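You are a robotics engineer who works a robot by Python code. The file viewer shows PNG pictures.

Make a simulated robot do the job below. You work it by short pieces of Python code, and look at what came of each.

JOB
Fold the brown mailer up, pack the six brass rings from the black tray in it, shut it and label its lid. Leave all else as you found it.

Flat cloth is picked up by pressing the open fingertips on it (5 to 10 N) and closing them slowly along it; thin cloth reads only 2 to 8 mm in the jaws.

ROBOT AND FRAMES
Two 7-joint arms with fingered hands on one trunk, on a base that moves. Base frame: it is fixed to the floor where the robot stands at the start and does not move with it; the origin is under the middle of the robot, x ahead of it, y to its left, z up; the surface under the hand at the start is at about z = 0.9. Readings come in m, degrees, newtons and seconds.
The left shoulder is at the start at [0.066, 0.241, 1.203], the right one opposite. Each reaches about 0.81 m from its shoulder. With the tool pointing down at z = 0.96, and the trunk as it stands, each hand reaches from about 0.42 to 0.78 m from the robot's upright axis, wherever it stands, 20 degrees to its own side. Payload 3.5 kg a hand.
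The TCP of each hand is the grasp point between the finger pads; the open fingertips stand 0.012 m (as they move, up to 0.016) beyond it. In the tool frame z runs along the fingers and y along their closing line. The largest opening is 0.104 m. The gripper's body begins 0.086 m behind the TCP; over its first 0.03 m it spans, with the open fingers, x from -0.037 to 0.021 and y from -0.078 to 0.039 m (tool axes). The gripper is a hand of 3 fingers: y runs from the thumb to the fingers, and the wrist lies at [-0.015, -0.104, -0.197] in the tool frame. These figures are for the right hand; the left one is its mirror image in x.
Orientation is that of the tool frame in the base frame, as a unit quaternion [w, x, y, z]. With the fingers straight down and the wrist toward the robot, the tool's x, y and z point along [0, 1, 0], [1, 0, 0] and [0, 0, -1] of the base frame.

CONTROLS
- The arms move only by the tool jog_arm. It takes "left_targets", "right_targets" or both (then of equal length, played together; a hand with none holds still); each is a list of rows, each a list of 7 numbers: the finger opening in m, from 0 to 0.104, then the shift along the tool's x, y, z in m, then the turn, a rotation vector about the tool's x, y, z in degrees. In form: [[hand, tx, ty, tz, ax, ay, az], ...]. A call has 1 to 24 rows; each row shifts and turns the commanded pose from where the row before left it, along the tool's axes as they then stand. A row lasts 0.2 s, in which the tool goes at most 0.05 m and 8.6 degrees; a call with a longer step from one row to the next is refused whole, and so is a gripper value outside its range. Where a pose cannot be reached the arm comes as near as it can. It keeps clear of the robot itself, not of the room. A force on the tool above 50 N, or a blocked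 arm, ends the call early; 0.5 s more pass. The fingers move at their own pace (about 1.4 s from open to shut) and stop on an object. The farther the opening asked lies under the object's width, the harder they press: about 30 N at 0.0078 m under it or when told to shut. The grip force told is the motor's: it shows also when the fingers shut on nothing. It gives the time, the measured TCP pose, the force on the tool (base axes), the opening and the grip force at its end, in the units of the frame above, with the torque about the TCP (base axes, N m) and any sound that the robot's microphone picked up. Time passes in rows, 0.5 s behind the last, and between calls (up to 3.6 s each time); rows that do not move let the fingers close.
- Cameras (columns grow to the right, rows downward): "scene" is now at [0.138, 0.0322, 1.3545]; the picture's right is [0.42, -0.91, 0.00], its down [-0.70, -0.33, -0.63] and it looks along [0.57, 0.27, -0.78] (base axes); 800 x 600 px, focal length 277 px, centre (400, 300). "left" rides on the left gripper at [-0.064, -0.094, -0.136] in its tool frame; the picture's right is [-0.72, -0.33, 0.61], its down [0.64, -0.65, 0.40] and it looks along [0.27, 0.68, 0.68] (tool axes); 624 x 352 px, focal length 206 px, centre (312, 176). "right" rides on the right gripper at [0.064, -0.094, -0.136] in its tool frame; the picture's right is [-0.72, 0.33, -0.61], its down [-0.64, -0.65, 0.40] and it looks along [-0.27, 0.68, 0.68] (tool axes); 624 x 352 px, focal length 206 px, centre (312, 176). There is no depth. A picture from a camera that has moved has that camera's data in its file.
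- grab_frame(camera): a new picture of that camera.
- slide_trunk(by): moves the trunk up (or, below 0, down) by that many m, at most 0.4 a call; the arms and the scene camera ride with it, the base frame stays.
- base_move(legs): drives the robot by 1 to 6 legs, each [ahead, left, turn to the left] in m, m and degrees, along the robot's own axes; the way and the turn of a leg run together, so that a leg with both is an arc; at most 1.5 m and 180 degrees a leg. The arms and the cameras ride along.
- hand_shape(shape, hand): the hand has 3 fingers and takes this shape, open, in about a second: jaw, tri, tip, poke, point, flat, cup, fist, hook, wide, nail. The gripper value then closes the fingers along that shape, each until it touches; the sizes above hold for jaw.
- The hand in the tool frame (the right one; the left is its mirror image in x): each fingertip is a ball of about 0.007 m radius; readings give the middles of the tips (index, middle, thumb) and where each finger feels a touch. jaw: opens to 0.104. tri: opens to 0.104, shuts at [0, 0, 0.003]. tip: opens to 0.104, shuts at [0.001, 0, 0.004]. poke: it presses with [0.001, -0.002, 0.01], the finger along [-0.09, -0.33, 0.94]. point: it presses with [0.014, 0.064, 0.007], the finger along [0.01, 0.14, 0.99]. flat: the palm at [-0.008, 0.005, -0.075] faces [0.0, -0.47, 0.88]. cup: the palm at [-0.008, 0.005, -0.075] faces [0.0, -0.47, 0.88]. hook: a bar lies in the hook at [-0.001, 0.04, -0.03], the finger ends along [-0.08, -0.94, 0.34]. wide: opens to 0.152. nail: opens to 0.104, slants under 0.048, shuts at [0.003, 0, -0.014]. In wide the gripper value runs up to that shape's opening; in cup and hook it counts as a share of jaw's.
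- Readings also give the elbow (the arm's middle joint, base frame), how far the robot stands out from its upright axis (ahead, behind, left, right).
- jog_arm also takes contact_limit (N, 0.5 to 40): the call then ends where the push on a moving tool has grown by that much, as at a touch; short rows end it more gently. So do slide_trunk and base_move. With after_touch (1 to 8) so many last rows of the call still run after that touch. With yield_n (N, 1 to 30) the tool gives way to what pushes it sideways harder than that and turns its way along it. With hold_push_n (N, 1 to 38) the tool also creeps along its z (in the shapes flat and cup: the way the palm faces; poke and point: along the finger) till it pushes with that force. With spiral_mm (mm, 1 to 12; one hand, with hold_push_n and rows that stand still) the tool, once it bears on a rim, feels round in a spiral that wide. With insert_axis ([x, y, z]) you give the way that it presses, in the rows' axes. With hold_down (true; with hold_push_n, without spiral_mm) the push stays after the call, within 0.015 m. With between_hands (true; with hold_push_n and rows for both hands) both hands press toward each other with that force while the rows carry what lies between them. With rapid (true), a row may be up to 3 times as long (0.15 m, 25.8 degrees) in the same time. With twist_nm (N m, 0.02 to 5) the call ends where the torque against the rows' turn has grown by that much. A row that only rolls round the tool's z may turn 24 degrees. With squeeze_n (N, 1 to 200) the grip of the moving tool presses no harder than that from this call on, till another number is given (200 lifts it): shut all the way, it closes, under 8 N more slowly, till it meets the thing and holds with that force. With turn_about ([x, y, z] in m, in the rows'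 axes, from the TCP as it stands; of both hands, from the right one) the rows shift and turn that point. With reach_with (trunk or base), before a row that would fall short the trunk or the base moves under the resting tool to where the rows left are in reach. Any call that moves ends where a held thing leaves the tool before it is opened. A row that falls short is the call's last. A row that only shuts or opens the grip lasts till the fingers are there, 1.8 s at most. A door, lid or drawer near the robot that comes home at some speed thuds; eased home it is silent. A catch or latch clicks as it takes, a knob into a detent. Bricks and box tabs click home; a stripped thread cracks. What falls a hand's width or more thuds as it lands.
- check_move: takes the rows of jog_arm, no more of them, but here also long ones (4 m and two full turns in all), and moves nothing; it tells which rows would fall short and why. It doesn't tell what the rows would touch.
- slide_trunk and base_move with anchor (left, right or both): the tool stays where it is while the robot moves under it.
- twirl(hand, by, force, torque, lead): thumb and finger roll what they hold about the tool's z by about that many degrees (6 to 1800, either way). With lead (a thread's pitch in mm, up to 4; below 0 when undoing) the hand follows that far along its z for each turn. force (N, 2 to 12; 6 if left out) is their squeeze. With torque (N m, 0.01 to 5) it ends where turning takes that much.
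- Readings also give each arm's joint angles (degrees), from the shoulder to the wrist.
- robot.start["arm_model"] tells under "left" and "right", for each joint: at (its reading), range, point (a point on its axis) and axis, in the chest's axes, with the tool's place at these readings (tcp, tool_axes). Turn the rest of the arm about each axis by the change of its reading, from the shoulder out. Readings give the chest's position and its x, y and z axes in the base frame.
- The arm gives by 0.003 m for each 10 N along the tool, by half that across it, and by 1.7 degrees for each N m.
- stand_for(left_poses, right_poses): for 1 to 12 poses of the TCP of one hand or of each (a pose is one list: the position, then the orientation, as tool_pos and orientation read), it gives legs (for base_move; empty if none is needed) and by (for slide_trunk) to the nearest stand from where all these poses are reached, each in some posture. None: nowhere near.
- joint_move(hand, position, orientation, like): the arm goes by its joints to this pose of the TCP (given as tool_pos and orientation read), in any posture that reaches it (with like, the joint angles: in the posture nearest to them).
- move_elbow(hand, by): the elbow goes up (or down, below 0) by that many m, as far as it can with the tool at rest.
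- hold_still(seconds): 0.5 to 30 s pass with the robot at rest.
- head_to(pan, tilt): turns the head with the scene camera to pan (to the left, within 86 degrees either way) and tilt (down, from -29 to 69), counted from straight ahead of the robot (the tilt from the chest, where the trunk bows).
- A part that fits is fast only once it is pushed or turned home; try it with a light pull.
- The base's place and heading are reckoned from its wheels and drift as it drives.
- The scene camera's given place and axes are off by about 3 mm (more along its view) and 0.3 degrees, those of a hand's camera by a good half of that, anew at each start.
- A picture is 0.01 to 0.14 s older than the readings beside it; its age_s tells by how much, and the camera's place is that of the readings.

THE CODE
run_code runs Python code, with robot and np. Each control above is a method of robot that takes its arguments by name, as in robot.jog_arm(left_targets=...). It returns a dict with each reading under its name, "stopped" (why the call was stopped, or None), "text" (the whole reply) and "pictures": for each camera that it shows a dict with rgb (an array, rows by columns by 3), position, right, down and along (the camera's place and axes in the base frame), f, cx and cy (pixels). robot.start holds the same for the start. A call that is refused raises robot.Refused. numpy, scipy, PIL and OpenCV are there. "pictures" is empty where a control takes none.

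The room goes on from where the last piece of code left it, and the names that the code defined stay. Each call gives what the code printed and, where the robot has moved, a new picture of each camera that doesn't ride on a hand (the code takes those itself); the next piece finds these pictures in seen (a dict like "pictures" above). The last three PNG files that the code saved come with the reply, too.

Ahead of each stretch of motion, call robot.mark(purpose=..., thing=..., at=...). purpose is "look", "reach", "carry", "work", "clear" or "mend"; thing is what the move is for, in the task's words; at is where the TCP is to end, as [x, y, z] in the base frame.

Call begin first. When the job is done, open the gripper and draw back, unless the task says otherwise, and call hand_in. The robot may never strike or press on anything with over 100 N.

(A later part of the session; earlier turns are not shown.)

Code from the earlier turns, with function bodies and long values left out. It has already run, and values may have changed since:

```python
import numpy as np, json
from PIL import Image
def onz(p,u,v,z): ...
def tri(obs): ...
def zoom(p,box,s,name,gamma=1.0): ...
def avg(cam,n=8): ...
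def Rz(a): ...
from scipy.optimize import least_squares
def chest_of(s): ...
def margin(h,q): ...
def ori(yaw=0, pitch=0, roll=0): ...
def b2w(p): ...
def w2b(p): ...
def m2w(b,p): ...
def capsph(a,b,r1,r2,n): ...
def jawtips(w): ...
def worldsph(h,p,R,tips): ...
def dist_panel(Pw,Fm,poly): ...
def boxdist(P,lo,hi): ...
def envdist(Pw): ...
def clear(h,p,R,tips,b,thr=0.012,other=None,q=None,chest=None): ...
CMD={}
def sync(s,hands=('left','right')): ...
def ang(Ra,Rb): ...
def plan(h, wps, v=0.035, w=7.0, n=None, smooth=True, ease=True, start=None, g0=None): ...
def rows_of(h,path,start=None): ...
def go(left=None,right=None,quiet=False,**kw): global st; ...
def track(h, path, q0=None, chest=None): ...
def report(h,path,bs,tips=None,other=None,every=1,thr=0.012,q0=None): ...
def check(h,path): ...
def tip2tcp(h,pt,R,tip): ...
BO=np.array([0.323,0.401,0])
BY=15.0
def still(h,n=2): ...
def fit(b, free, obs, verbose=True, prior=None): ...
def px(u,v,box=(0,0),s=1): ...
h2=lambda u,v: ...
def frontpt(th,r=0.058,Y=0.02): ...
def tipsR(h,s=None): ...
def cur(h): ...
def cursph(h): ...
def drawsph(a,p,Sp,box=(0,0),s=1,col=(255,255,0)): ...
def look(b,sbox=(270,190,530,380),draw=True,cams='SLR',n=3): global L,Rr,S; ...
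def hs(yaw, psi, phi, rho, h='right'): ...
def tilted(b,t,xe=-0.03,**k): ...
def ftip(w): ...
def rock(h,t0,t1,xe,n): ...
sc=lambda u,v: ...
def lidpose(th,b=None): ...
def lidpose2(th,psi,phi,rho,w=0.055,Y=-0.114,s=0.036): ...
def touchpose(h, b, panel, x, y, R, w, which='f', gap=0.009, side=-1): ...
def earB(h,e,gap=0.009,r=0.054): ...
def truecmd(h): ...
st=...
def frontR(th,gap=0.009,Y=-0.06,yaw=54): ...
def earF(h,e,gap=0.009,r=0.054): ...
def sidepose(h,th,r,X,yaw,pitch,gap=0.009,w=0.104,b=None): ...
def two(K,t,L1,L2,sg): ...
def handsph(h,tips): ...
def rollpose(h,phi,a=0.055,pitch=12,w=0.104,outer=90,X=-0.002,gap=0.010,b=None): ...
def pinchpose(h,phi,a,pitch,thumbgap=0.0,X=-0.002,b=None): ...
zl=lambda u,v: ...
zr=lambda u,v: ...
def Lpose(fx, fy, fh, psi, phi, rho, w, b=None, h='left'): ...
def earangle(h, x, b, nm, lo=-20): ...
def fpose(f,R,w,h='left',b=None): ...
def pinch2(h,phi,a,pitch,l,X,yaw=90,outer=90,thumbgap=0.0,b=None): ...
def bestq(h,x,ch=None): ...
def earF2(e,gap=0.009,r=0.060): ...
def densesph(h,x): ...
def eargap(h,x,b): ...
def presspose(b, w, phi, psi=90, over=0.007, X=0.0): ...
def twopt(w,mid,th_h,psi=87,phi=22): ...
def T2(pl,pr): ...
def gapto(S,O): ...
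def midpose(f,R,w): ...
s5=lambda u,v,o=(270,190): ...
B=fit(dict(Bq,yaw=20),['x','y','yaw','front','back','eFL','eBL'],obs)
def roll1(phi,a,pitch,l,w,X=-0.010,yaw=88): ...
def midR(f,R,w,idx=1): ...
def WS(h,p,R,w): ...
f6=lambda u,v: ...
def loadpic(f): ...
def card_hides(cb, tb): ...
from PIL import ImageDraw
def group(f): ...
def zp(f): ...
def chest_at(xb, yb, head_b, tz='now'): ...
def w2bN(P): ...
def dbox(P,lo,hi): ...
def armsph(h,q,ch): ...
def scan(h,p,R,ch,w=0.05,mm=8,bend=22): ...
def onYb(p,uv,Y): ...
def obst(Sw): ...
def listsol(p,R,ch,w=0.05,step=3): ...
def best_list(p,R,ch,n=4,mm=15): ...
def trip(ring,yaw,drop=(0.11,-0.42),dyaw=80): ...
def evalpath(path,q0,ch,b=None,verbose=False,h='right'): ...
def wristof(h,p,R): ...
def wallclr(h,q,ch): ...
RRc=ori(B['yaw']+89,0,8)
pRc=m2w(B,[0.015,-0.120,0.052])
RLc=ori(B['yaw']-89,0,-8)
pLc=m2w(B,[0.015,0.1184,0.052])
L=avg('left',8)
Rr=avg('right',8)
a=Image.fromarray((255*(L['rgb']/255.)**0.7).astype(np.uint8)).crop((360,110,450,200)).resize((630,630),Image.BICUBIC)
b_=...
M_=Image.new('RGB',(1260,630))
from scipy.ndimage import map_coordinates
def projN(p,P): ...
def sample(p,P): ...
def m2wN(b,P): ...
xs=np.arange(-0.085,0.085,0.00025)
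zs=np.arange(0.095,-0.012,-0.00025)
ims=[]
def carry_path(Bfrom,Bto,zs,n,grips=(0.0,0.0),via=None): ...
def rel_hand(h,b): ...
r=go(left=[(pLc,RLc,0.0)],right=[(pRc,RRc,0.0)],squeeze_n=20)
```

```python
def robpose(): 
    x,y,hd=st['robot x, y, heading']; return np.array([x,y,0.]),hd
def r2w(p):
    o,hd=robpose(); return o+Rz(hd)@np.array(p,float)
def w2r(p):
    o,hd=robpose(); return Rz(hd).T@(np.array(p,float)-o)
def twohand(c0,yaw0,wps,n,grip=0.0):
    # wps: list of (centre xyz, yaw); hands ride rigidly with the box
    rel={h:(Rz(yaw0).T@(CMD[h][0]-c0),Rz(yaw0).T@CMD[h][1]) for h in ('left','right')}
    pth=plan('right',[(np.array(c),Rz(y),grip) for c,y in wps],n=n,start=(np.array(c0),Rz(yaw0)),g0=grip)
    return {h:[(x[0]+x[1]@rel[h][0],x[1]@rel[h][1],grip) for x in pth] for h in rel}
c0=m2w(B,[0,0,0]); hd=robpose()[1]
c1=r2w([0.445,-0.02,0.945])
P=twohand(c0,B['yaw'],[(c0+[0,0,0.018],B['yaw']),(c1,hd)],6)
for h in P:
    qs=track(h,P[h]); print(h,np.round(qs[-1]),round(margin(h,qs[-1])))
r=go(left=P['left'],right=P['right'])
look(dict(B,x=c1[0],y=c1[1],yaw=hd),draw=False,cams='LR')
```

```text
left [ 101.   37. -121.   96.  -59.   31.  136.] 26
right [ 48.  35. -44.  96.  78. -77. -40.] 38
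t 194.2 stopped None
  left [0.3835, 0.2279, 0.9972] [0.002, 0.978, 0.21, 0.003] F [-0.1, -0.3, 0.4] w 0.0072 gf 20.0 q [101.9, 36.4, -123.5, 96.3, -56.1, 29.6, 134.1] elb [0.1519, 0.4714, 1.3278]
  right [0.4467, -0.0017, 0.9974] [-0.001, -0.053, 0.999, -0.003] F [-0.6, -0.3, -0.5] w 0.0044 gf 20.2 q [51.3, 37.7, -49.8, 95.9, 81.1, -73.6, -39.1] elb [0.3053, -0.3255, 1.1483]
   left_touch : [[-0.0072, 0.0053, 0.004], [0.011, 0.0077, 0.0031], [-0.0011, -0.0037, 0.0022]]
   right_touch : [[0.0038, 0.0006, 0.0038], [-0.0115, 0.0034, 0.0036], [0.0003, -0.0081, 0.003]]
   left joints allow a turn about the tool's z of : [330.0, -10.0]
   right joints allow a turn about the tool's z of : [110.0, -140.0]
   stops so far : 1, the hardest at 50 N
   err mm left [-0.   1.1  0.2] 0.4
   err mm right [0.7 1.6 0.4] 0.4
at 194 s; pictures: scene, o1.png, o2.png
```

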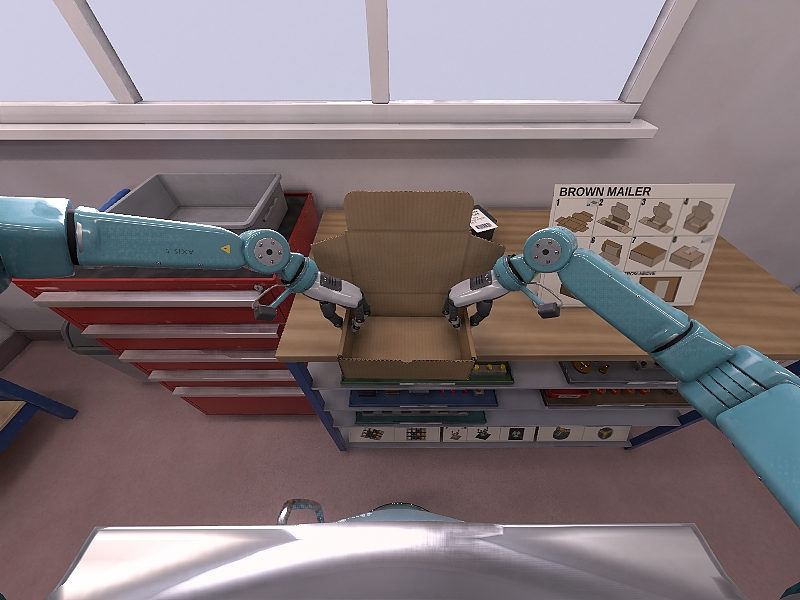

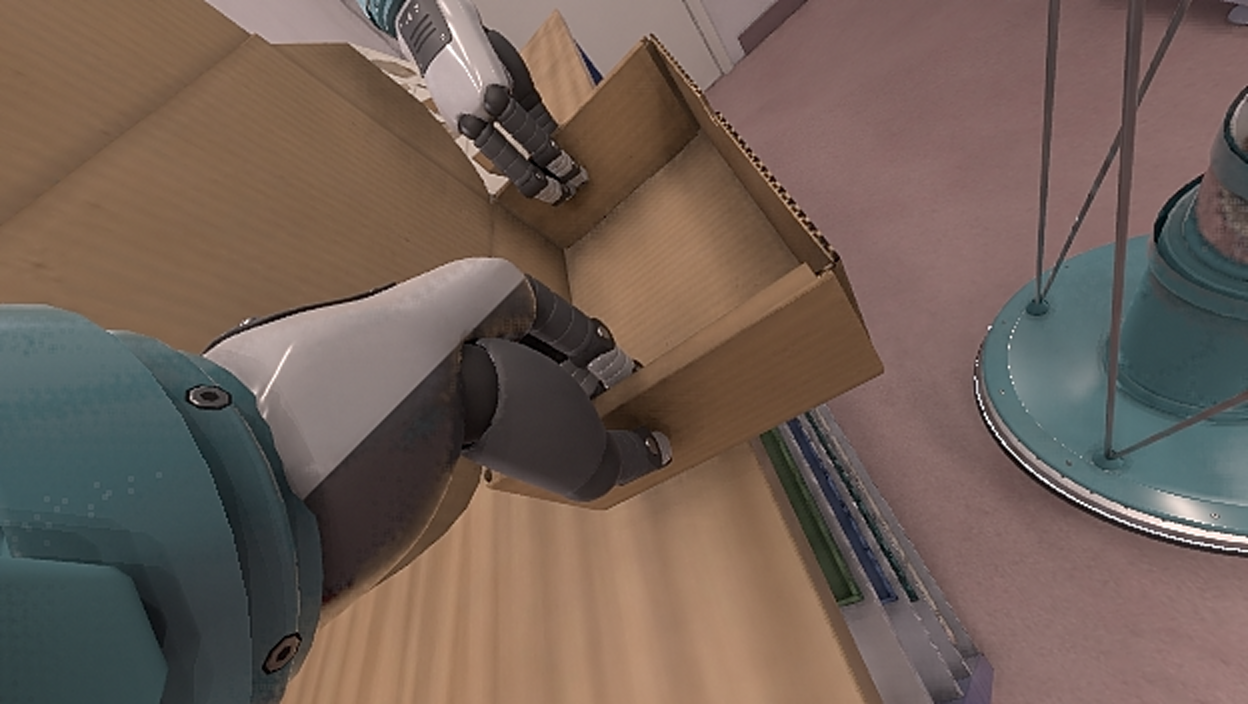

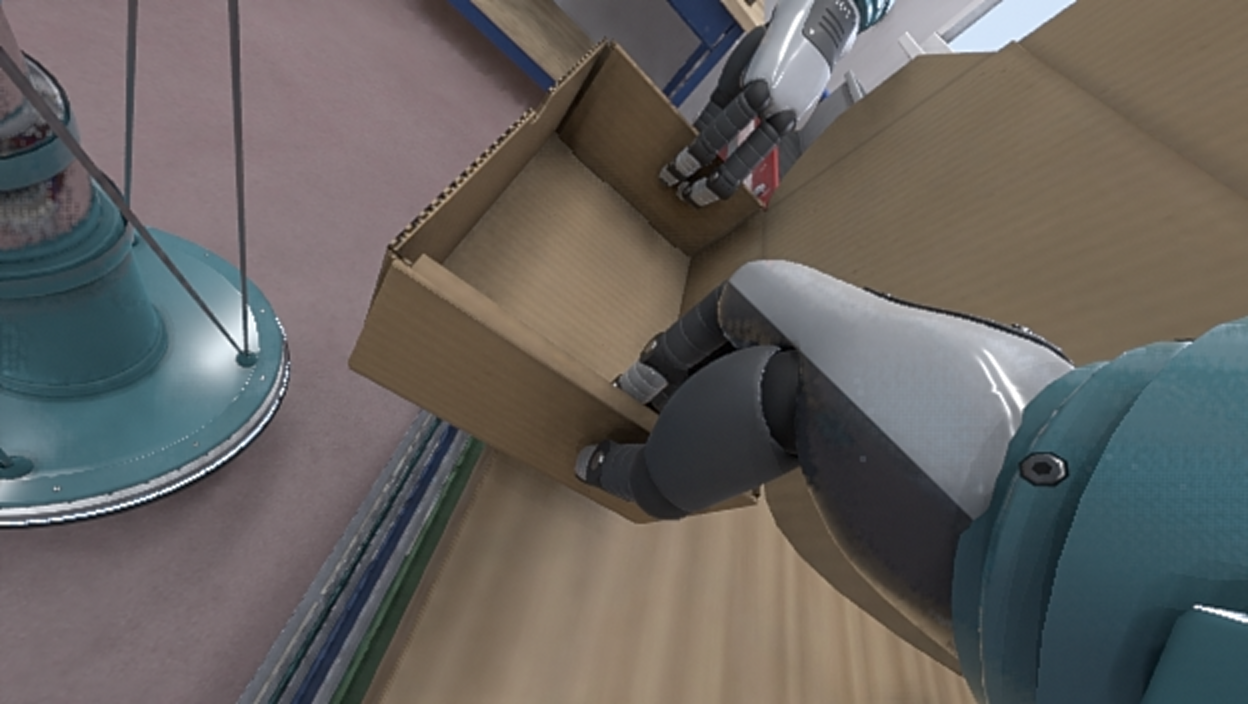

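```python
def rigid_now(withbox=None):
    Sx=[cursph('left'),cursph('right')]
    for h in ('left','right'): Sx.append(armsph(h,np.array(st[h+'_joint angles']),chest_of(st)))
    if withbox is not None:
        c,yaw=withbox; pts=[]
        for y in np.linspace(-0.18,0.18,19):
            for z in np.linspace(0.0,0.30,16):
                if abs(y)<0.125 or 0.08<z<0.23: pts.append([0.08,y,z])
        for x in np.linspace(-0.08,0.08,9):
            for y in (-0.123,0.123):
                for z in (0,0.08): pts.append([x,y,z])
        Pw_=np.array(pts)@Rz(yaw).T+c; Sx.append(np.c_[Pw_,np.full(len(Pw_),0.003)])
    Sx=np.vstack(Sx); o,hd=robpose()
    return np.c_[(Sx[:,:3]-o)@Rz(hd),Sx[:,3]]
def leg_for(s0,s1):
    # constant-twist leg between stands (xb,yb,heading rel. bench)
    th=np.radians(s1[2]-s0[2]); d=Rz(s0[2]).T[:2,:2]@(np.array(s1[:2])-np.array(s0[:2]))
    if abs(th)<1e-4: return [d[0],d[1],0.0]
    V=np.array([[np.sin(th),-(1-np.cos(th))],[1-np.cos(th),np.sin(th)]])/th
    v=np.linalg.solve(V,d); return [float(v[0]),float(v[1]),float(np.degrees(th))]
def simlegs(s0,legs,Sr,mode='arc',n=20):
    s=np.array(s0,float); res=[]
    for a,l,t in legs:
        worst={}; sA=s.copy()
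        for i in range(n):
            hm=s[2]+t/n/2
            s[:2]+=Rz(hm if mode=='arc' else sA[2])[:2,:2]@np.array([a,l])/n; s[2]+=t/n
            Pw_=Sr[:,:3]@Rz(BY+s[2]).T+b2w([s[0],s[1],0]); o=obst(np.c_[Pw_,Sr[:,3]])
            o['base']=float(dbox(np.array([[s[0],s[1],0.5]]),[0,-1.40,0],[0.64,0.6,1])[0]-0.245)
            for k,v in o.items(): worst[k]=round(min(worst.get(k,9),v),3)
        res.append((np.round(s,3).tolist(),worst))
    return res
Sr=rigid_now((c1,hd))
o,hd=robpose(); s0=[*w2b(o)[:2],hd-BY]; print(np.round(s0,3))
stands=[s0,(-0.48,-1.40,12),(-0.22,-1.78,68),(0.10,-1.80,100),(0.24,-1.69,112)]
legs=[leg_for(a,b_) for a,b_ in zip(stands[:-1],stands[1:])]; print(np.round(legs,3))
for m in ['arc','chord']:
    for x in simlegs(s0,legs,Sr,m): print(m,x)
```

```text
[-0.446 -0.284  0.2  ]
[[-1.520e-01 -1.108e+00  1.180e+01]
 [-4.700e-02 -4.770e-01  5.600e+01]
 [ 1.400e-02 -3.250e-01  3.200e+01]
 [ 6.700e-02 -1.650e-01  1.200e+01]]
arc ([-0.48, -1.4, 12.0], {'card': 0.097, 'prop': 0.194, 'sill': 0.473, 'wall': 0.557, 'disp': 0.314, 'base': 0.208})
arc ([-0.22, -1.78, 68.0], {'card': 0.182, 'prop': 0.285, 'sill': 0.497, 'wall': 0.338, 'disp': 0.668, 'base': 0.194})
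arc ([0.1, -1.8, 100.0], {'card': 0.169, 'prop': 0.223, 'sill': 0.34, 'wall': 0.126, 'disp': 0.674, 'base': 0.155})
arc ([0.24, -1.69, 112.0], {'card': 0.047, 'prop': 0.101, 'sill': 0.21, 'wall': 0.058, 'disp': 0.553, 'base': 0.045})
chord ([-0.595, -1.393, 12.0], {'card': 0.102, 'prop': 0.198, 'sill': 0.473, 'wall': 0.558, 'disp': 0.314, 'base': 0.209})
chord ([-0.542, -1.869, 68.0], {'card': 0.277, 'prop': 0.393, 'sill': 0.673, 'wall': 0.639, 'disp': 0.737, 'base': 0.345})
chord ([-0.235, -1.978, 100.0], {'card': 0.459, 'prop': 0.522, 'sill': 0.711, 'wall': 0.462, 'disp': 0.967, 'base': 0.379})
chord ([-0.084, -1.883, 112.0], {'card': 0.363, 'prop': 0.405, 'sill': 0.534, 'wall': 0.383, 'disp': 0.846, 'base': 0.245})
at 194 s; pictures: none, as the robot has not moved
```

```python
def drive(legs,**kw):
    global st
    r=robot.base_move(legs=[[float(v) for v in l] for l in legs],**kw); st=r
    for h in ('left','right'):
        CMD[h]=cur(h)
    o,hd=robpose(); print('t',r['time_s'],'stopped',r['stopped'],'stand',np.round([*w2b(o)[:2],hd-BY],3),r.get('heard'),r['stands out'])
    return r
relc=w2r(c1); RELH={h:(w2r(CMD[h][0]),Rz(robpose()[1]).T@CMD[h][1]) for h in ('left','right')}
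robot.mark(purpose='carry',thing='brown mailer',at=list(map(float,b2w([-0.02,-1.44,1.0]))))
r=drive(legs[:1])
print({h:np.round(w2r(cur(h)[0])-RELH[h][0],4) for h in RELH})
```

```text
t 199.8 stopped None stand [-0.492 -1.409 12.8  ] None [0.516, 0.24, 0.476, 0.486]
{'left': array([ 0.    ,  0.005 , -0.0009]), 'right': array([ 0.0007,  0.0039, -0.0001])}
at 200 s; pictures: scene
```

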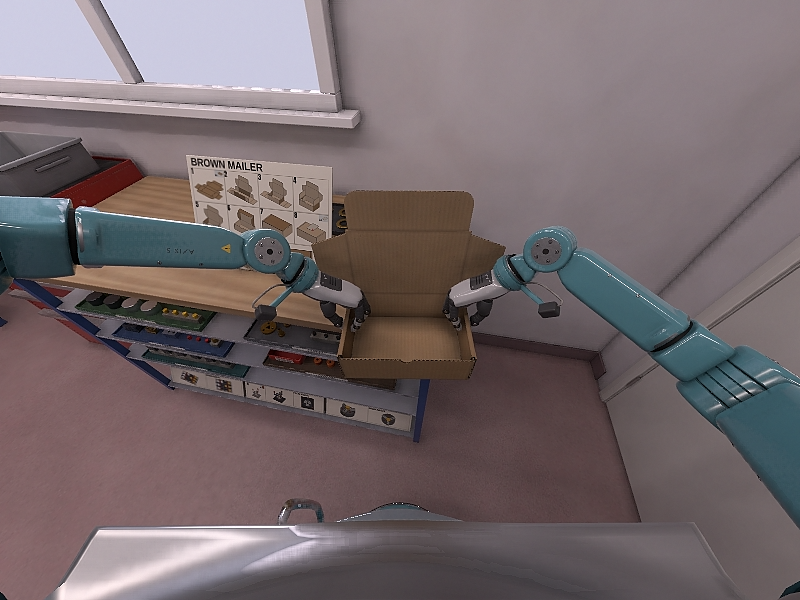

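```python
S=avg('scene',8)
def drawB(p,box,s,name,lines=(),pts=(),gamma=0.7,col=(0,255,0)):
    im=Image.fromarray((255*(np.clip(p['rgb'],0,255)/255.)**gamma).astype(np.uint8)).crop(box)
    im=im.resize((int(im.width*s),int(im.height*s)),Image.BICUBIC); d=ImageDraw.Draw(im)
    P=[np.array(a)*(1-t)+np.array(b_)*t for a,b_ in lines for t in np.linspace(0,1,max(2,int(np.linalg.norm(np.array(a)-np.array(b_))/0.012)))]+[np.array(x) for x in pts]
    for x in P:
        w_=b2w(x); 
        if (w_-p['position'])@p['along']<0.02: continue
        u,v=projN(p,w_[None])[0]; u=(u-box[0])*s; v=(v-box[1])*s; d.ellipse((u-1.2,v-1.2,u+1.2,v+1.2),fill=col)
    im.save(name)
cardb=[w2b(np.array(x)) for x in [(0.634,-0.198,0.9),(0.744,-0.603,0.9),(0.889,-0.564,1.163),(0.781,-0.158,1.161)]]
LINES=[(cardb[i],cardb[(i+1)%4]) for i in range(4)]+[((0,0,0.9),(0,-1.4,0.9)),((0,-1.4,0.9),(0.632,-1.4,0.9)),((0.632,-1.4,0.9),(0.632,0,0.9)),((0.64,-1.4,0),(0.64,-2.35,0)),((0.64,-2.35,0),(-0.5,-2.35,0))]
drawB(S,(100,120,420,360),4,'z0.png',LINES)
zoom(S,(315,175,365,255),13,'z1.png',0.6)
drawB(S,(400,260,700,560),3,'z2.png',LINES)
S_leg1=S
```

```text
at 200 s; pictures: z0.png, z1.png, z2.png
```

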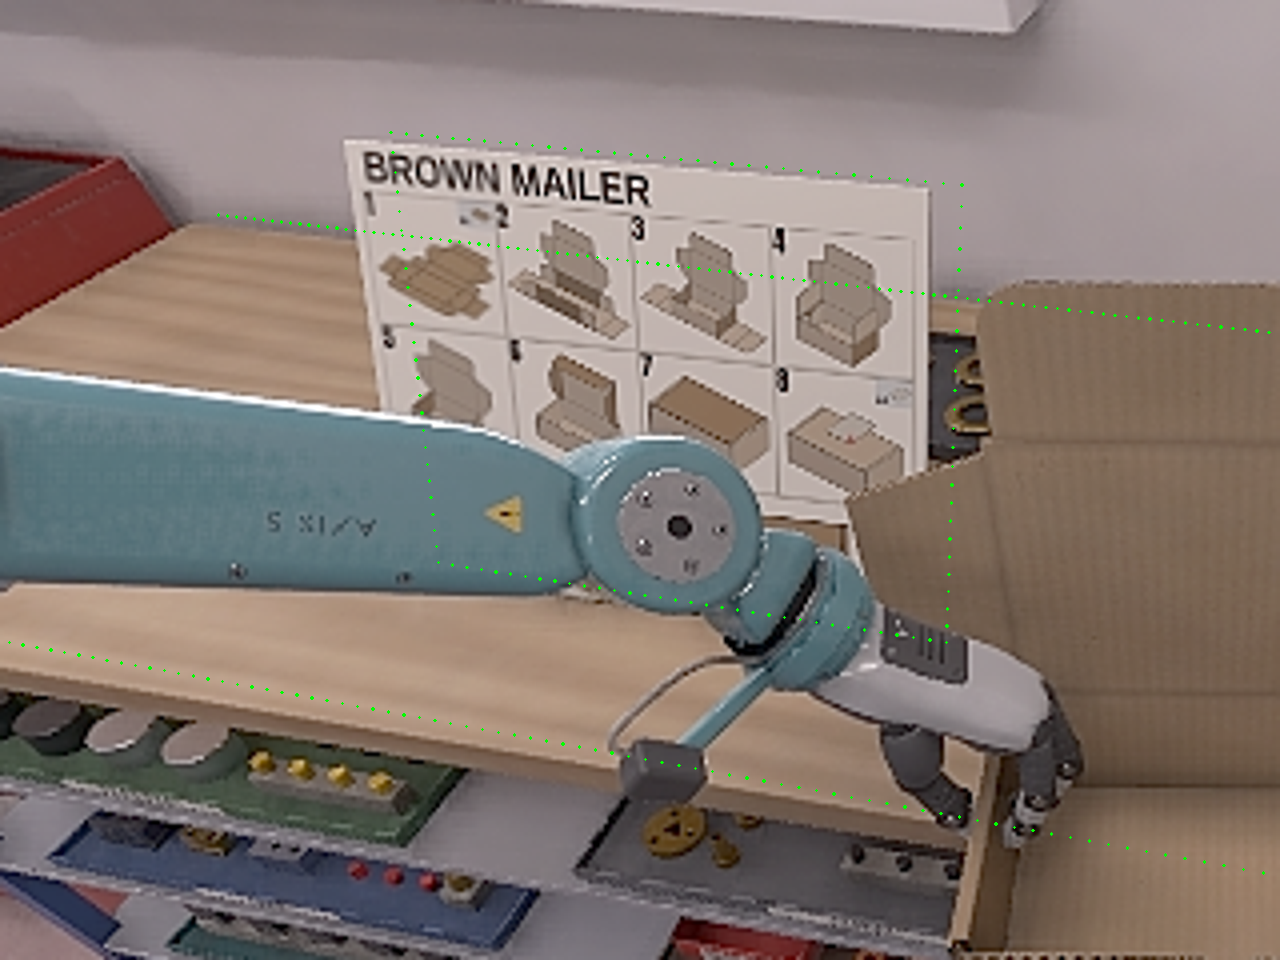

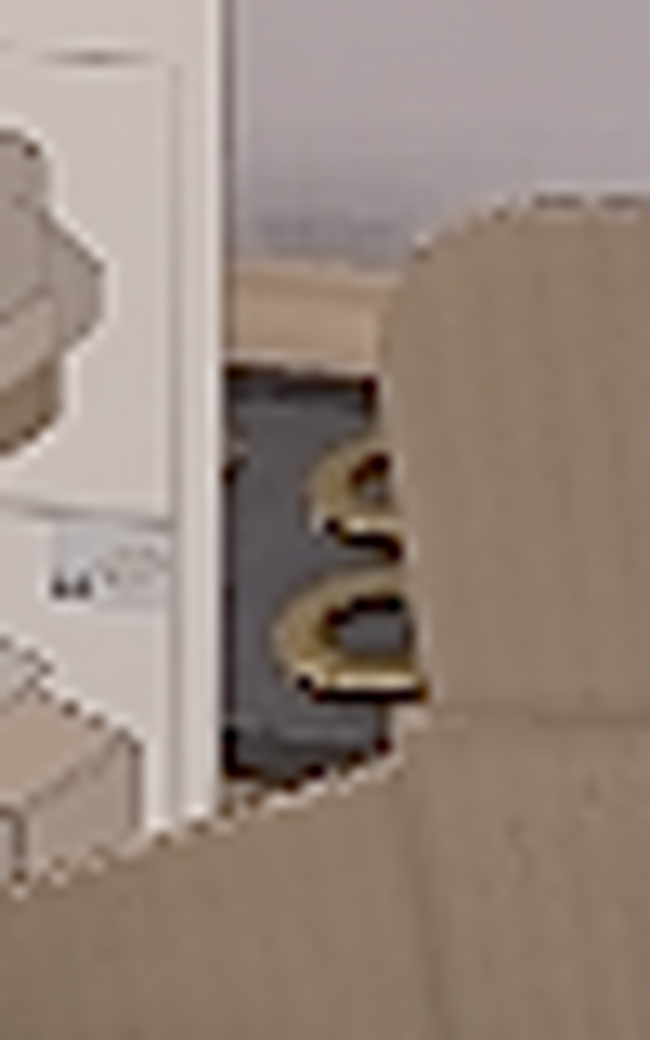

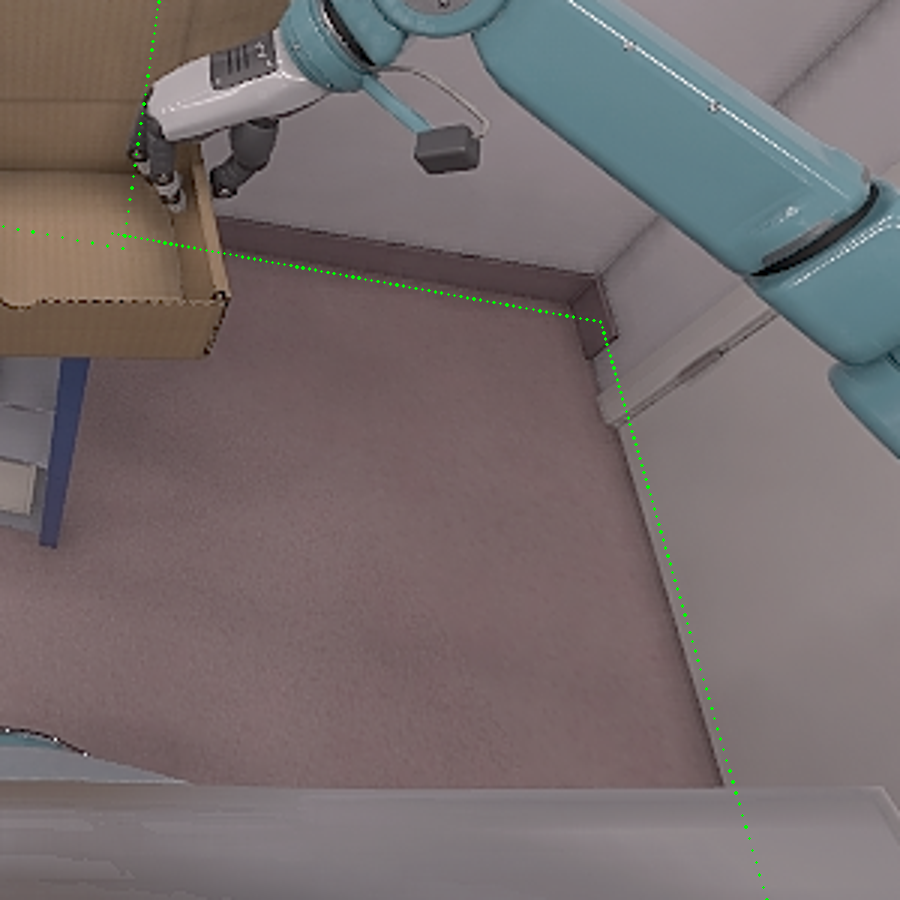

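```python
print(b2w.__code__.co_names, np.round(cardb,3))
def regbench(obs,apply=True):
    # obs: (pic,(u,v),point_b) or (pic,(u,v),(a_b,b_b)) for a point on a line
    global BO,BY
    def res(x):
        Rb=Rz(x[2]); o=np.array([x[0],x[1],0]); out=[]
        for p,uv,P_ in obs:
            P_=np.array(P_,float)
            if P_.ndim==1: out+=list(projN(p,(o+Rb@P_)[None])[0]-uv)
            else:
                a,b_=o+Rb@P_[0]-p['position'],o+Rb@P_[1]-p['position']; n=np.cross(a,b_); n/=np.linalg.norm(n)
                d=p['along']+(uv[0]-p['cx'])/p['f']*p['right']+(uv[1]-p['cy'])/p['f']*p['down']
                out.append(p['f']*(n@d))
        return np.array(out)
    s=least_squares(res,[BO[0],BO[1],BY],x_scale=[0.01,0.01,1])
    print('fit',np.round(s.x,4),'res',np.round(s.fun,1))
    if apply:
        BO=np.array([s.x[0],s.x[1],0.]); BY=float(s.x[2])
        o,hd=robpose(); print('stand',np.round([*w2b(o)[:2],hd-BY],3))
f4=lambda u,v:np.array((100+u/4,120+v/4))
FE=((0,0,0.9),(0,-1.4,0.9)); BE=((0.632,0,0.9),(0.632,-1.4,0.9)); RE=((0,-1.4,0.9),(0.632,-1.4,0.9))
BO0,BY0=np.array(BO),BY
regbench([(S,f4(345,141),cardb[3]),(S,f4(928,188),cardb[2]),(S,f4(190,226),(0.632,0,0.9)),(S,f4(0,668),FE),(S,f4(600,768),FE),(S,f4(860,812),FE),(S,f4(950,303),BE)])
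f13=lambda u,v:(315+u/13,175+v/13)
for nm,uv,z in [('far rim',(300,370),0.92),('near rim',(260,765),0.92),('ring L',(275,635),0.91),('ring top',(395,570),0.91),('ring bot',(370,690),0.91),('hole L',(325,635),0.91),('ring2 L',(310,490),0.91)]:
    print(nm,np.round(w2b(onz(S,*f13(*uv),z)),3))
for uv,z in [((572,303),0),((585,357),0),((720,780),0),((50,547),0)]:
    print(np.round(w2b(onz(S,400+uv[0]/3,260+uv[1]/3,z)),3))
```

```text
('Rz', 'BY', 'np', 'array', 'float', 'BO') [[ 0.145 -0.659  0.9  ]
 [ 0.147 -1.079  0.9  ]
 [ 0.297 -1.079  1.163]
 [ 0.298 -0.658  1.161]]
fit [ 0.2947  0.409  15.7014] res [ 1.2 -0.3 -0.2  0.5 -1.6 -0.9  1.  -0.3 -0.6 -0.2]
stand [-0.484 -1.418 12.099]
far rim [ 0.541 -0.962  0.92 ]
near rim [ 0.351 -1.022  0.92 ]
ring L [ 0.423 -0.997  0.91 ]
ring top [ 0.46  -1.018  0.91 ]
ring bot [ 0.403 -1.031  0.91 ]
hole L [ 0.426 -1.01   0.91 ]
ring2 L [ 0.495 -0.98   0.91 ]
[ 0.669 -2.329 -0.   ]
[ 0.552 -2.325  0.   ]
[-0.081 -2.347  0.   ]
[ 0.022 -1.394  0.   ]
at 200 s; pictures: none, as the robot has not moved
```

```python
def stand_now():
    o,hd=robpose(); return [*w2b(o)[:2],hd-BY]
_obst=obst
def obst(Sw):
    o=_obst(Sw); o['wall']+=0.03; return o
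stands=[stand_now(),(-0.24,-1.77,62),(0.12,-1.80,98)]
legs=[leg_for(a,b_) for a,b_ in zip(stands[:-1],stands[1:])]; print(np.round(legs,3))
for x in simlegs(stands[0],legs,Sr): print(x)
robot.mark(purpose='carry',thing='brown mailer',at=list(map(float,b2w([0.07,-1.34,1.0]))))
r=drive(legs)
S=avg('scene',8); S_leg3=S
drawB(S,(200,100,700,450),2.5,'z0.png',LINES)
```

```text
[[-1.8000e-02 -4.4200e-01  4.9901e+01]
 [ 3.4000e-02 -3.6600e-01  3.6000e+01]]
([-0.24, -1.77, 62.0], {'card': 0.195, 'prop': 0.294, 'sill': 0.511, 'wall': 0.384, 'disp': 0.683, 'base': 0.196})
([0.12, -1.8, 98.0], {'card': 0.171, 'prop': 0.222, 'sill': 0.318, 'wall': 0.126, 'disp': 0.668, 'base': 0.155})
t 204.6 stopped None stand [  0.124  -1.792 102.299] None [0.516, 0.24, 0.477, 0.484]
at 205 s; pictures: scene, z0.png
```

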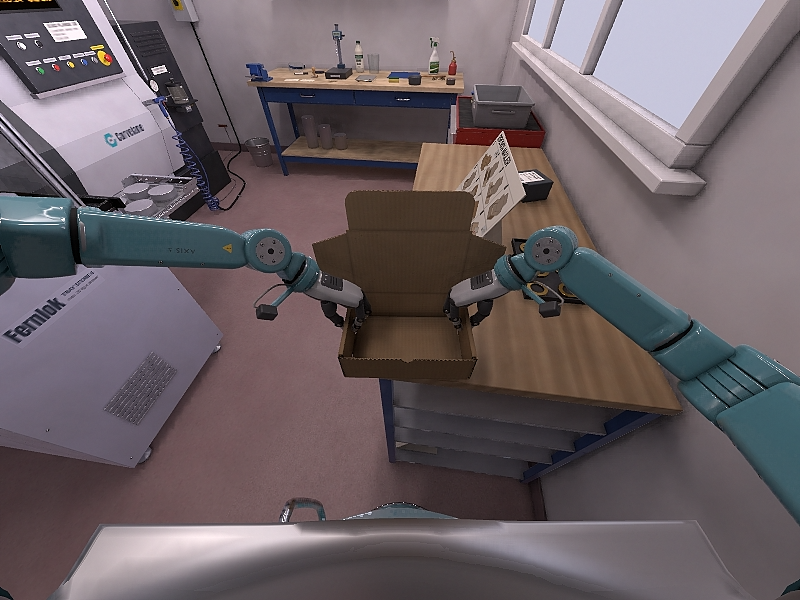

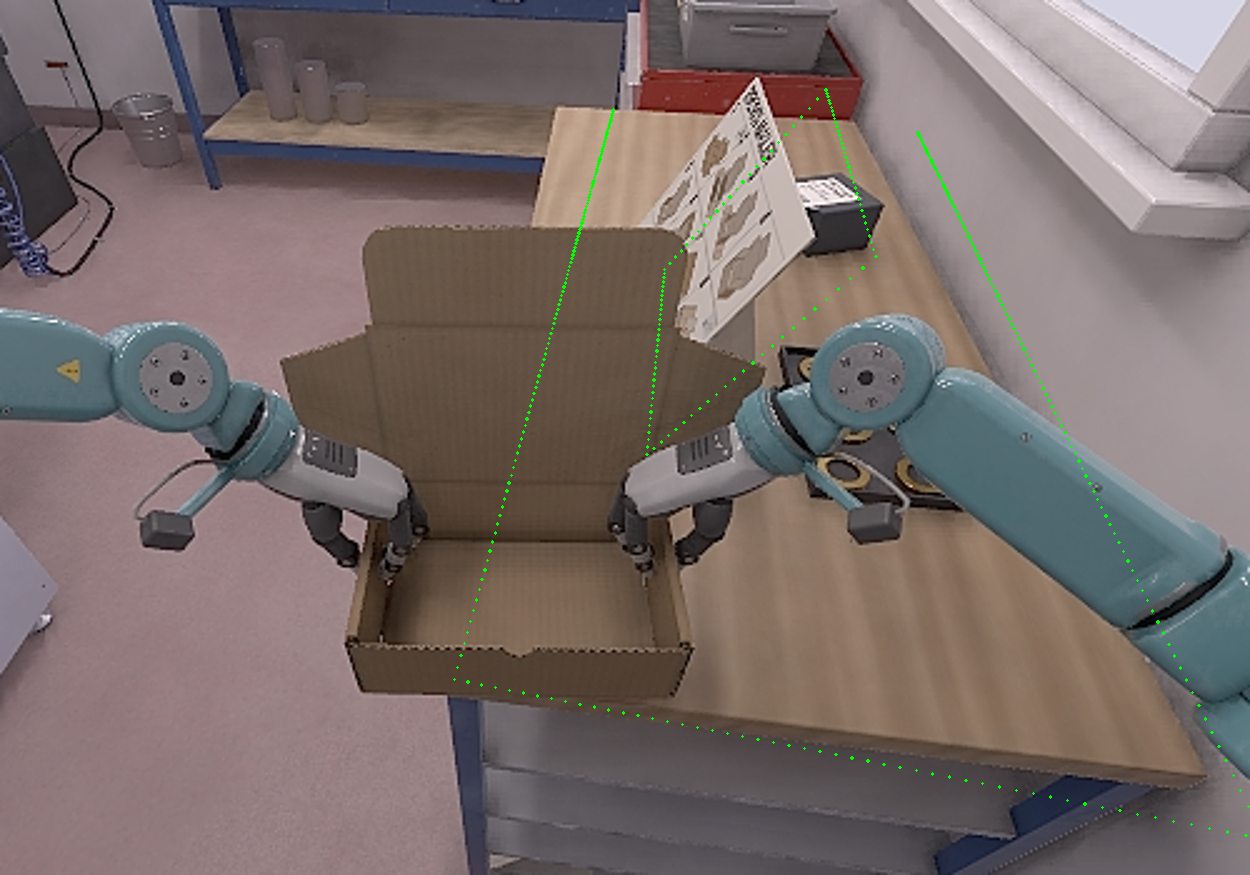

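```python
f25=lambda u,v:np.array((200+u/2.5,100+v/2.5))
regbench([(S,f25(556,108),(0,0,0.9)),(S,f25(851,122),(0.632,0,0.9)),(S,f25(1206,771),(0.632,-1.4,0.9)),(S,f25(757,79),cardb[3]),(S,f25(816,236),cardb[2]),(S,f25(533,225),FE),(S,f25(1150,665),BE)])
drawB(S,(440,330,700,440),5,'z0.png',LINES)
zoom(S,(490,220,610,320),10,'z1.png',0.6)
L=avg('left',6)
zoom(L,(130,0,400,120),4.5,'z2.png',0.7)
```

```text
fit [ 0.1725  0.3694 20.1953] res [-0.1 -0.8 -0.5 -0.7 -0.6 -0.4  1.6  0.4  0.9  1.2 -1.  -0.8]
stand [ 0.112 -1.801 97.805]
at 205 s; pictures: z0.png, z1.png, z2.png
```

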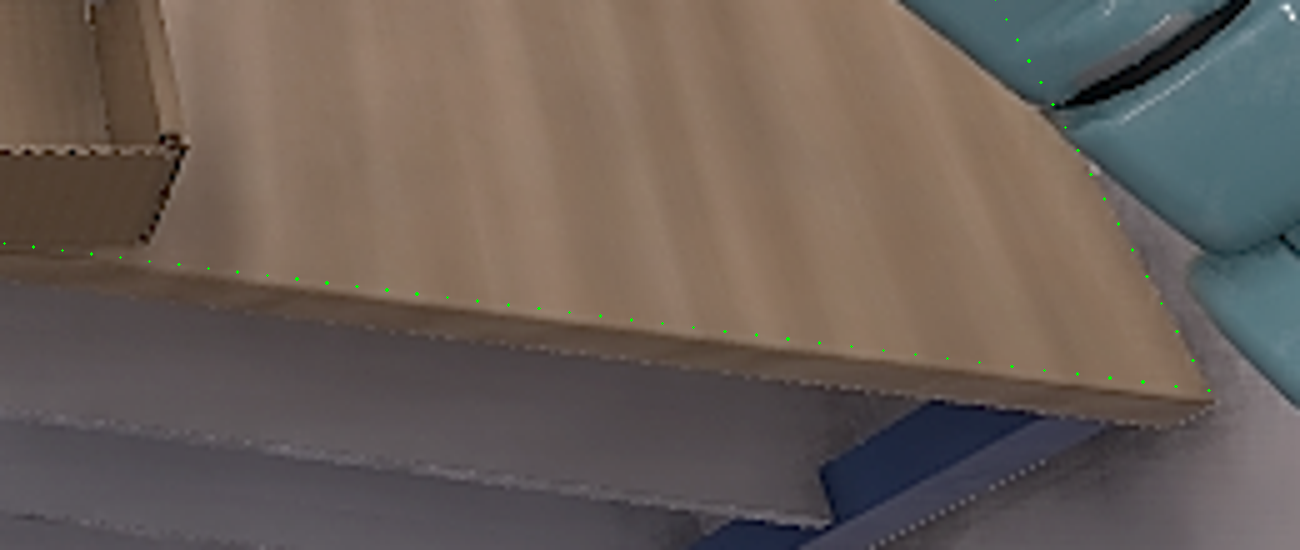

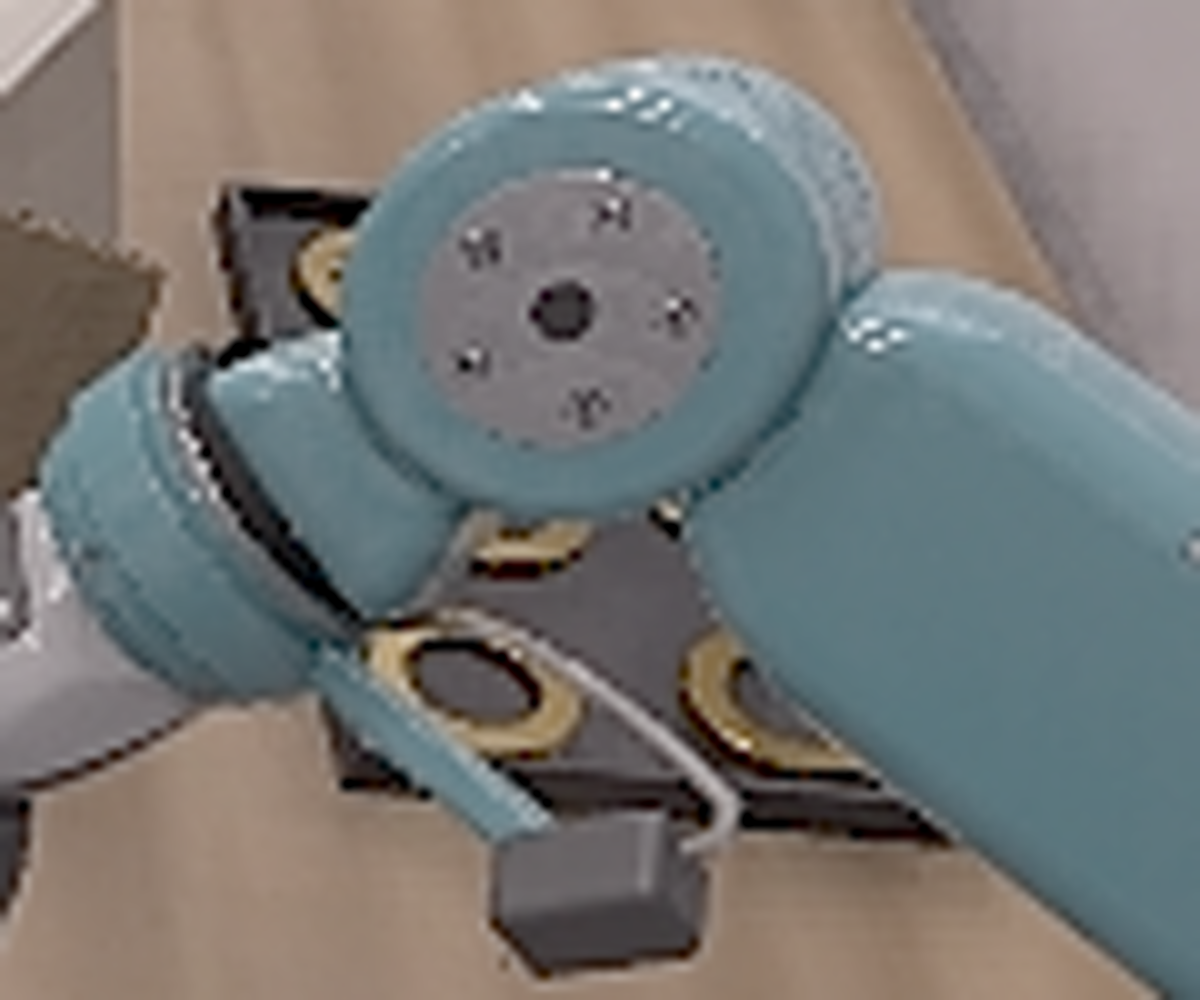

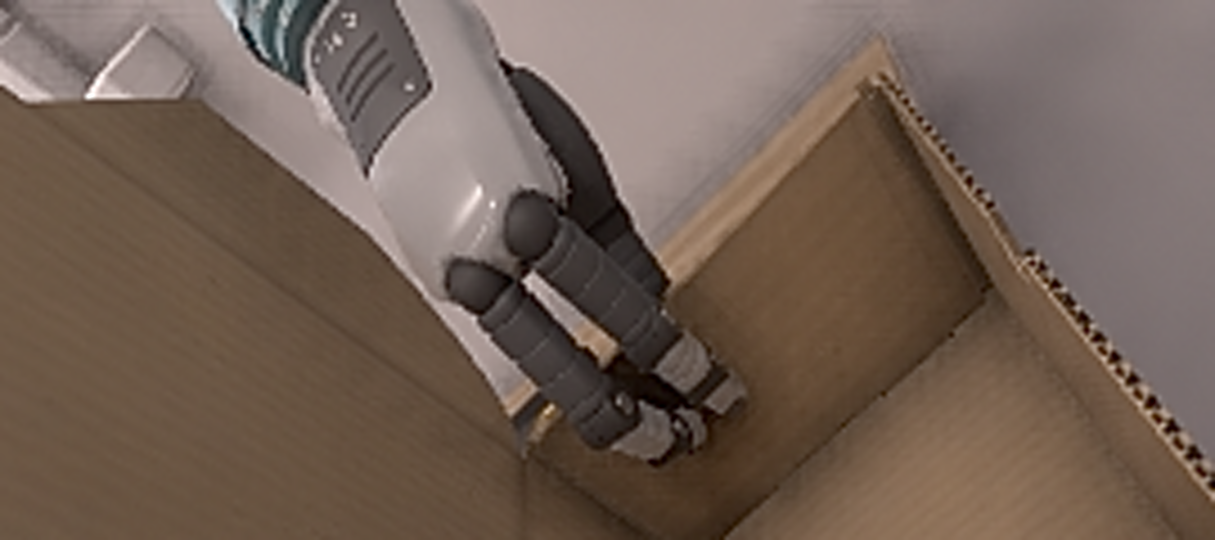

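```python
f10=lambda u,v:(490+u/10,220+v/10)
for nm,uv,z in [('far-left rim',(222,190),0.92),('near-left bottom',(340,788),0.90),('near bottom',(940,842),0.90),('near rim',(560,775),0.92),('r1 L',(362,650),0.91),('r1 R',(585,715),0.91),('r1 c',(474,685),0.91),('r2 L',(683,675),0.91),('r2 bot',(810,770),0.91),('r3 bot',(520,562),0.91),('r4 L',(297,265),0.91)]:
    print(nm,np.round(w2b(onz(S,*f10(*uv),z)),3))
print([np.round(w2b(onz(S,440+u/5,330+v/5,0.9)),3) for u,v in [(250,279),(800,346),(1210,400)]])
RINGS_guess=[(0.40,-1.05),(0.49,-1.05),(0.42,-0.98),(0.41,-0.88),(0.50,-0.88)]
for tz in ['now',1.26,'start']:
  for stand in [(0.22,-1.685,110),(0.25,-1.685,116),(0.27,-1.685,122)]:
    ch=chest_at(*stand,tz); row=[]
    for ring in [(0.40,-0.88),(0.50,-0.88)]:
        for yaw in [90,110]:
            bl=best_list(b2w([*ring,0.915]),ori(BY+yaw,0,0),ch,1)
            row.append((bl[0][0],bl[0][2][3]) if bl else None)
    print(tz,stand,row)
```

```text
far-left rim [ 0.362 -0.888  0.92 ]
near-left bottom [ 0.366 -1.136  0.9  ]
near bottom [ 0.523 -1.135  0.9  ]
near rim [ 0.415 -1.143  0.92 ]
r1 L [ 0.376 -1.091  0.91 ]
r1 R [ 0.432 -1.109  0.91 ]
r1 c [ 0.405 -1.101  0.91 ]
r2 L [ 0.463 -1.089  0.91 ]
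r2 bot [ 0.488 -1.122  0.91 ]
r3 bot [ 0.428 -1.047  0.91 ]
r4 L [ 0.385 -0.912  0.91 ]
[array([ 0.253, -1.403,  0.9  ]), array([ 0.475, -1.402,  0.9  ]), array([ 0.63 , -1.404,  0.9  ])]
now (0.22, -1.685, 110) [None, None, None, None]
now (0.25, -1.685, 116) [None, None, None, None]
now (0.27, -1.685, 122) [(0.09, 33), (0.076, 17), (0.033, 30), None]
1.26 (0.22, -1.685, 110) [None, None, None, None]
1.26 (0.25, -1.685, 116) [(0.09, 38), (0.083, 26), (0.035, 34), None]
1.26 (0.27, -1.685, 122) [(0.09, 51), (0.083, 44), (0.035, 49), (0.024, 37)]
start (0.22, -1.685, 110) [(0.09, 41), (0.083, 30), (0.035, 35), None]
start (0.25, -1.685, 116) [(0.09, 54), (0.083, 47), (0.035, 51), (0.025, 39)]
start (0.27, -1.685, 122) [(0.09, 63), (0.083, 58), (0.035, 60), (0.025, 51)]
at 205 s; pictures: none, as the robot has not moved
```

```python
for stand in [(0.25,-1.685,112),(0.265,-1.685,114),(0.265,-1.685,118)]:
    ch=chest_at(*stand); row=[]
    for ring in [(0.41,-0.92),(0.51,-0.92),(0.41,-1.10),(0.5,-1.10)]:
        for yaw in [90,105]:
            bl=best_list(b2w([*ring,0.915]),ori(BY+yaw,0,0),ch,1)
            row.append((bl[0][0],bl[0][2][3]) if bl else None)
    print(stand,row)
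fin=(0.262,-1.685,117)
leg=leg_for(stand_now(),fin); print(np.round(leg,3))
Sr=rigid_now((r2w(relc),robpose()[1]))
print(simlegs(stand_now(),[leg],Sr))
print('box centre there',np.round(np.array(fin[:2])+Rz(fin[2])[:2,:2]@relc[:2],3))
```

```text
(0.25, -1.685, 112) [(0.099, 38), (0.081, 33), (0.03, 36), (0.019, 22), (0.149, 104), (0.161, 103), (0.117, 103), (0.091, 100)]
(0.265, -1.685, 114) [(0.099, 43), (0.081, 39), (0.03, 42), (0.021, 33), (0.149, 106), (0.152, 104), (0.117, 105), (0.091, 103)]
(0.265, -1.685, 118) [(0.099, 52), (0.081, 48), (0.03, 50), (0.023, 43), (0.149, 109), (0.161, 108), (0.117, 108), (0.091, 105)]
[ 0.066 -0.179 19.195]
[([0.262, -1.685, 117.0], {'card': 0.044, 'prop': 0.11, 'sill': 0.195, 'wall': 0.103, 'disp': 0.559, 'base': 0.04})]
box centre there [ 0.078 -1.279]
at 205 s; pictures: none, as the robot has not moved
```

```python
fin=(0.26,-1.688,115)
leg=leg_for(stand_now(),fin)
robot.mark(purpose='carry',thing='brown mailer',at=list(map(float,b2w([0.19,-1.22,1.0]))))
r=drive([leg])
S=avg('scene',8); S_fin=S
drawB(S,(300,100,800,475),2.5,'z0.png',LINES)
```

```text
t 206.4 stopped None stand [  0.26   -1.686 115.205] None [0.516, 0.24, 0.476, 0.485]
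at 206 s; pictures: scene, z0.png
```

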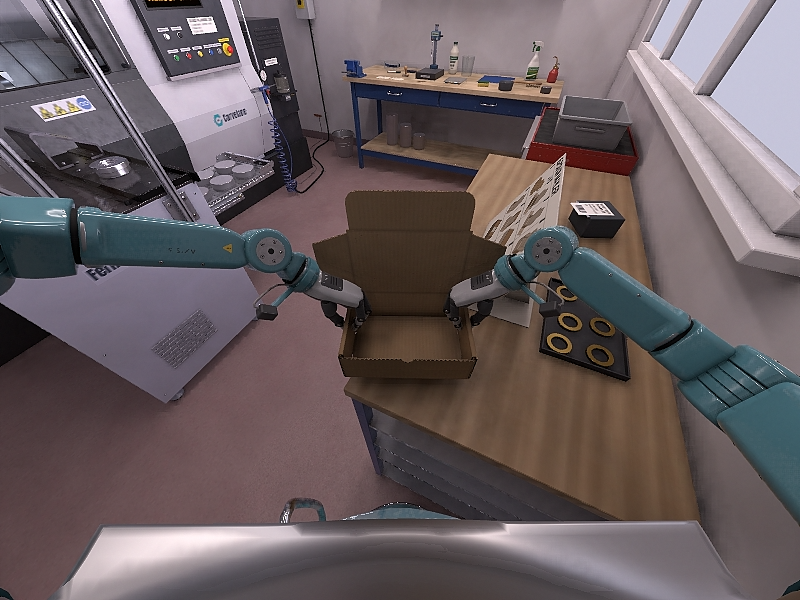

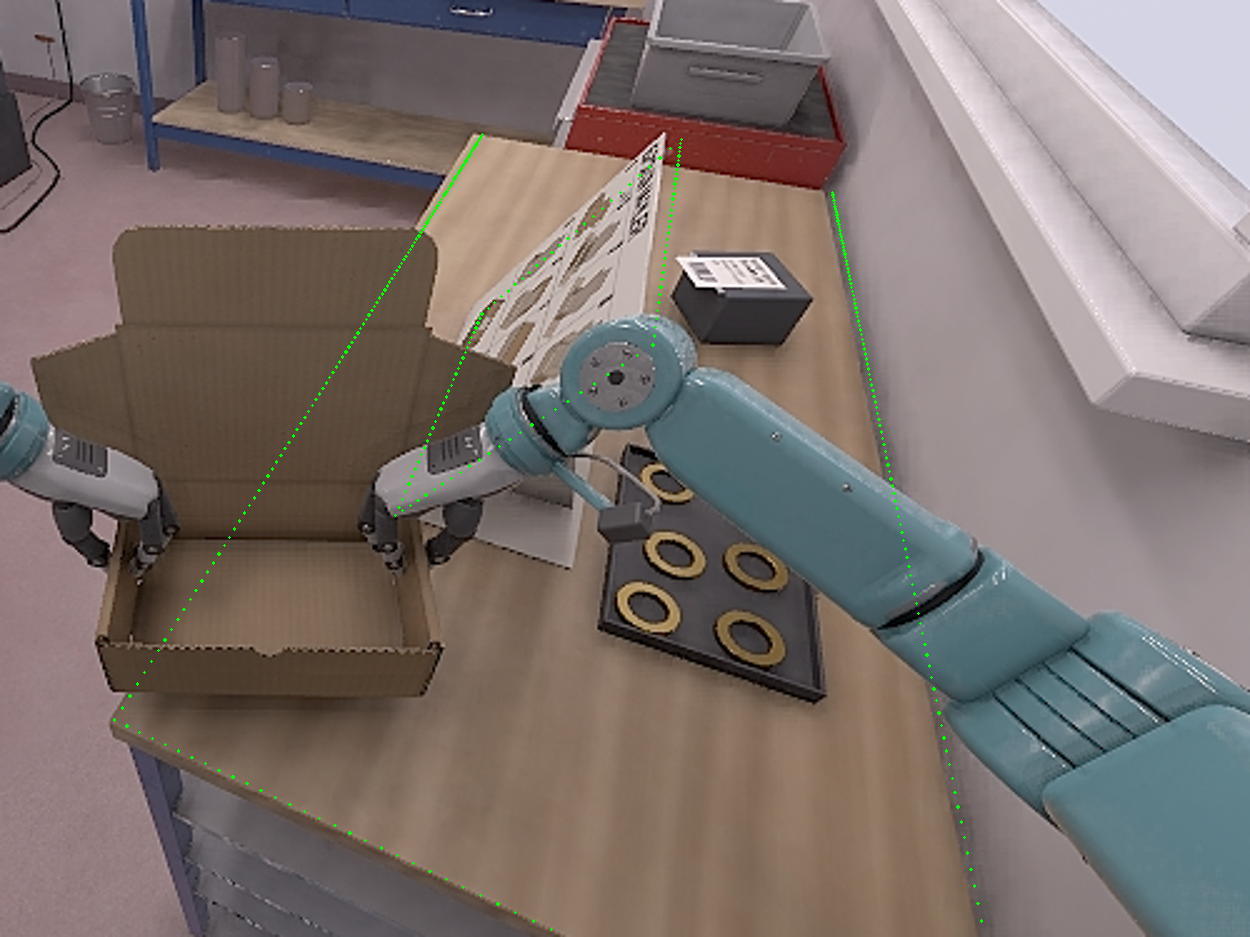

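```python
def toB(p):
    # picture with its camera expressed in the present bench frame
    q=dict(p); Rb=Rz(BY).T
    q['position']=w2b(p['position'])
    for k in ('right','down','along'): q[k]=Rb@p[k]
    return q
S3b=toB(S_leg3)
g25=lambda u,v:np.array((300+u/2.5,100+v/2.5))
regbench([(S,g25(473,135),(0,0,0.9)),(S,g25(826,192),(0.632,0,0.9)),(S,g25(110,719),(0,-1.402,0.9)),(S,g25(530,925),((0,-1.402,0.9),(0.632,-1.402,0.9))),(S,g25(976,930),BE),(S,g25(862,385),BE),(S,g25(418,225),FE)])
Sfb=toB(S)
for nm,a,b_ in [('card TL',f25(757,79),g25(665,132)),('sill top corner',f25(1150,207),g25(1118,373)),('sill low corner',f25(1135,231),g25(1092,404))]:
    print(nm,tri([(S3b,*a),(Sfb,*b_)]))
for uv in [(647,608),(750,638),(675,555),(757,566),(668,483)]:
    print(np.round(w2b(onz(S,*g25(*uv),0.908)),3))
print([np.round(w2b(onz(S,*g25(*uv),z)),3) for uv,z in [((598,630),0.9),((822,702),0.9),((826,692),0.915),((599,620),0.915),((626,446),0.915),((571,568),0.903)]])
```

```text
fit [ 0.1614  0.3634 20.5299] res [ 1.4 -0.6 -0.7 -0.6 -0.9  1.2  1.  -0.3  0.5  0.4]
stand [  0.263  -1.685 114.87 ]
card TL (array([ 0.28634235, -0.68625028,  1.17241252]), [array([-0. , -0.8]), array([-0.1,  0.9])])
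sill top corner (array([ 0.53802039, -1.07513237,  1.20780652]), [array([-0.6, -1.5]), array([0.6, 2.1])])
sill low corner (array([ 0.54334782, -1.07135066,  1.18501021]), [array([-0.5, -0.9]), array([0.5, 1.2])])
[ 0.402 -1.097  0.908]
[ 0.49  -1.092  0.908]
[ 0.423 -1.018  0.908]
[ 0.497 -0.999  0.908]
[ 0.411 -0.914  0.908]
[array([ 0.365, -1.134,  0.9  ]), array([ 0.549, -1.128,  0.9  ]), array([ 0.544, -1.129,  0.915]), array([ 0.361, -1.135,  0.915]), array([ 0.362, -0.881,  0.915]), array([ 0.332, -1.074,  0.903])]
at 206 s; pictures: none, as the robot has not moved
```

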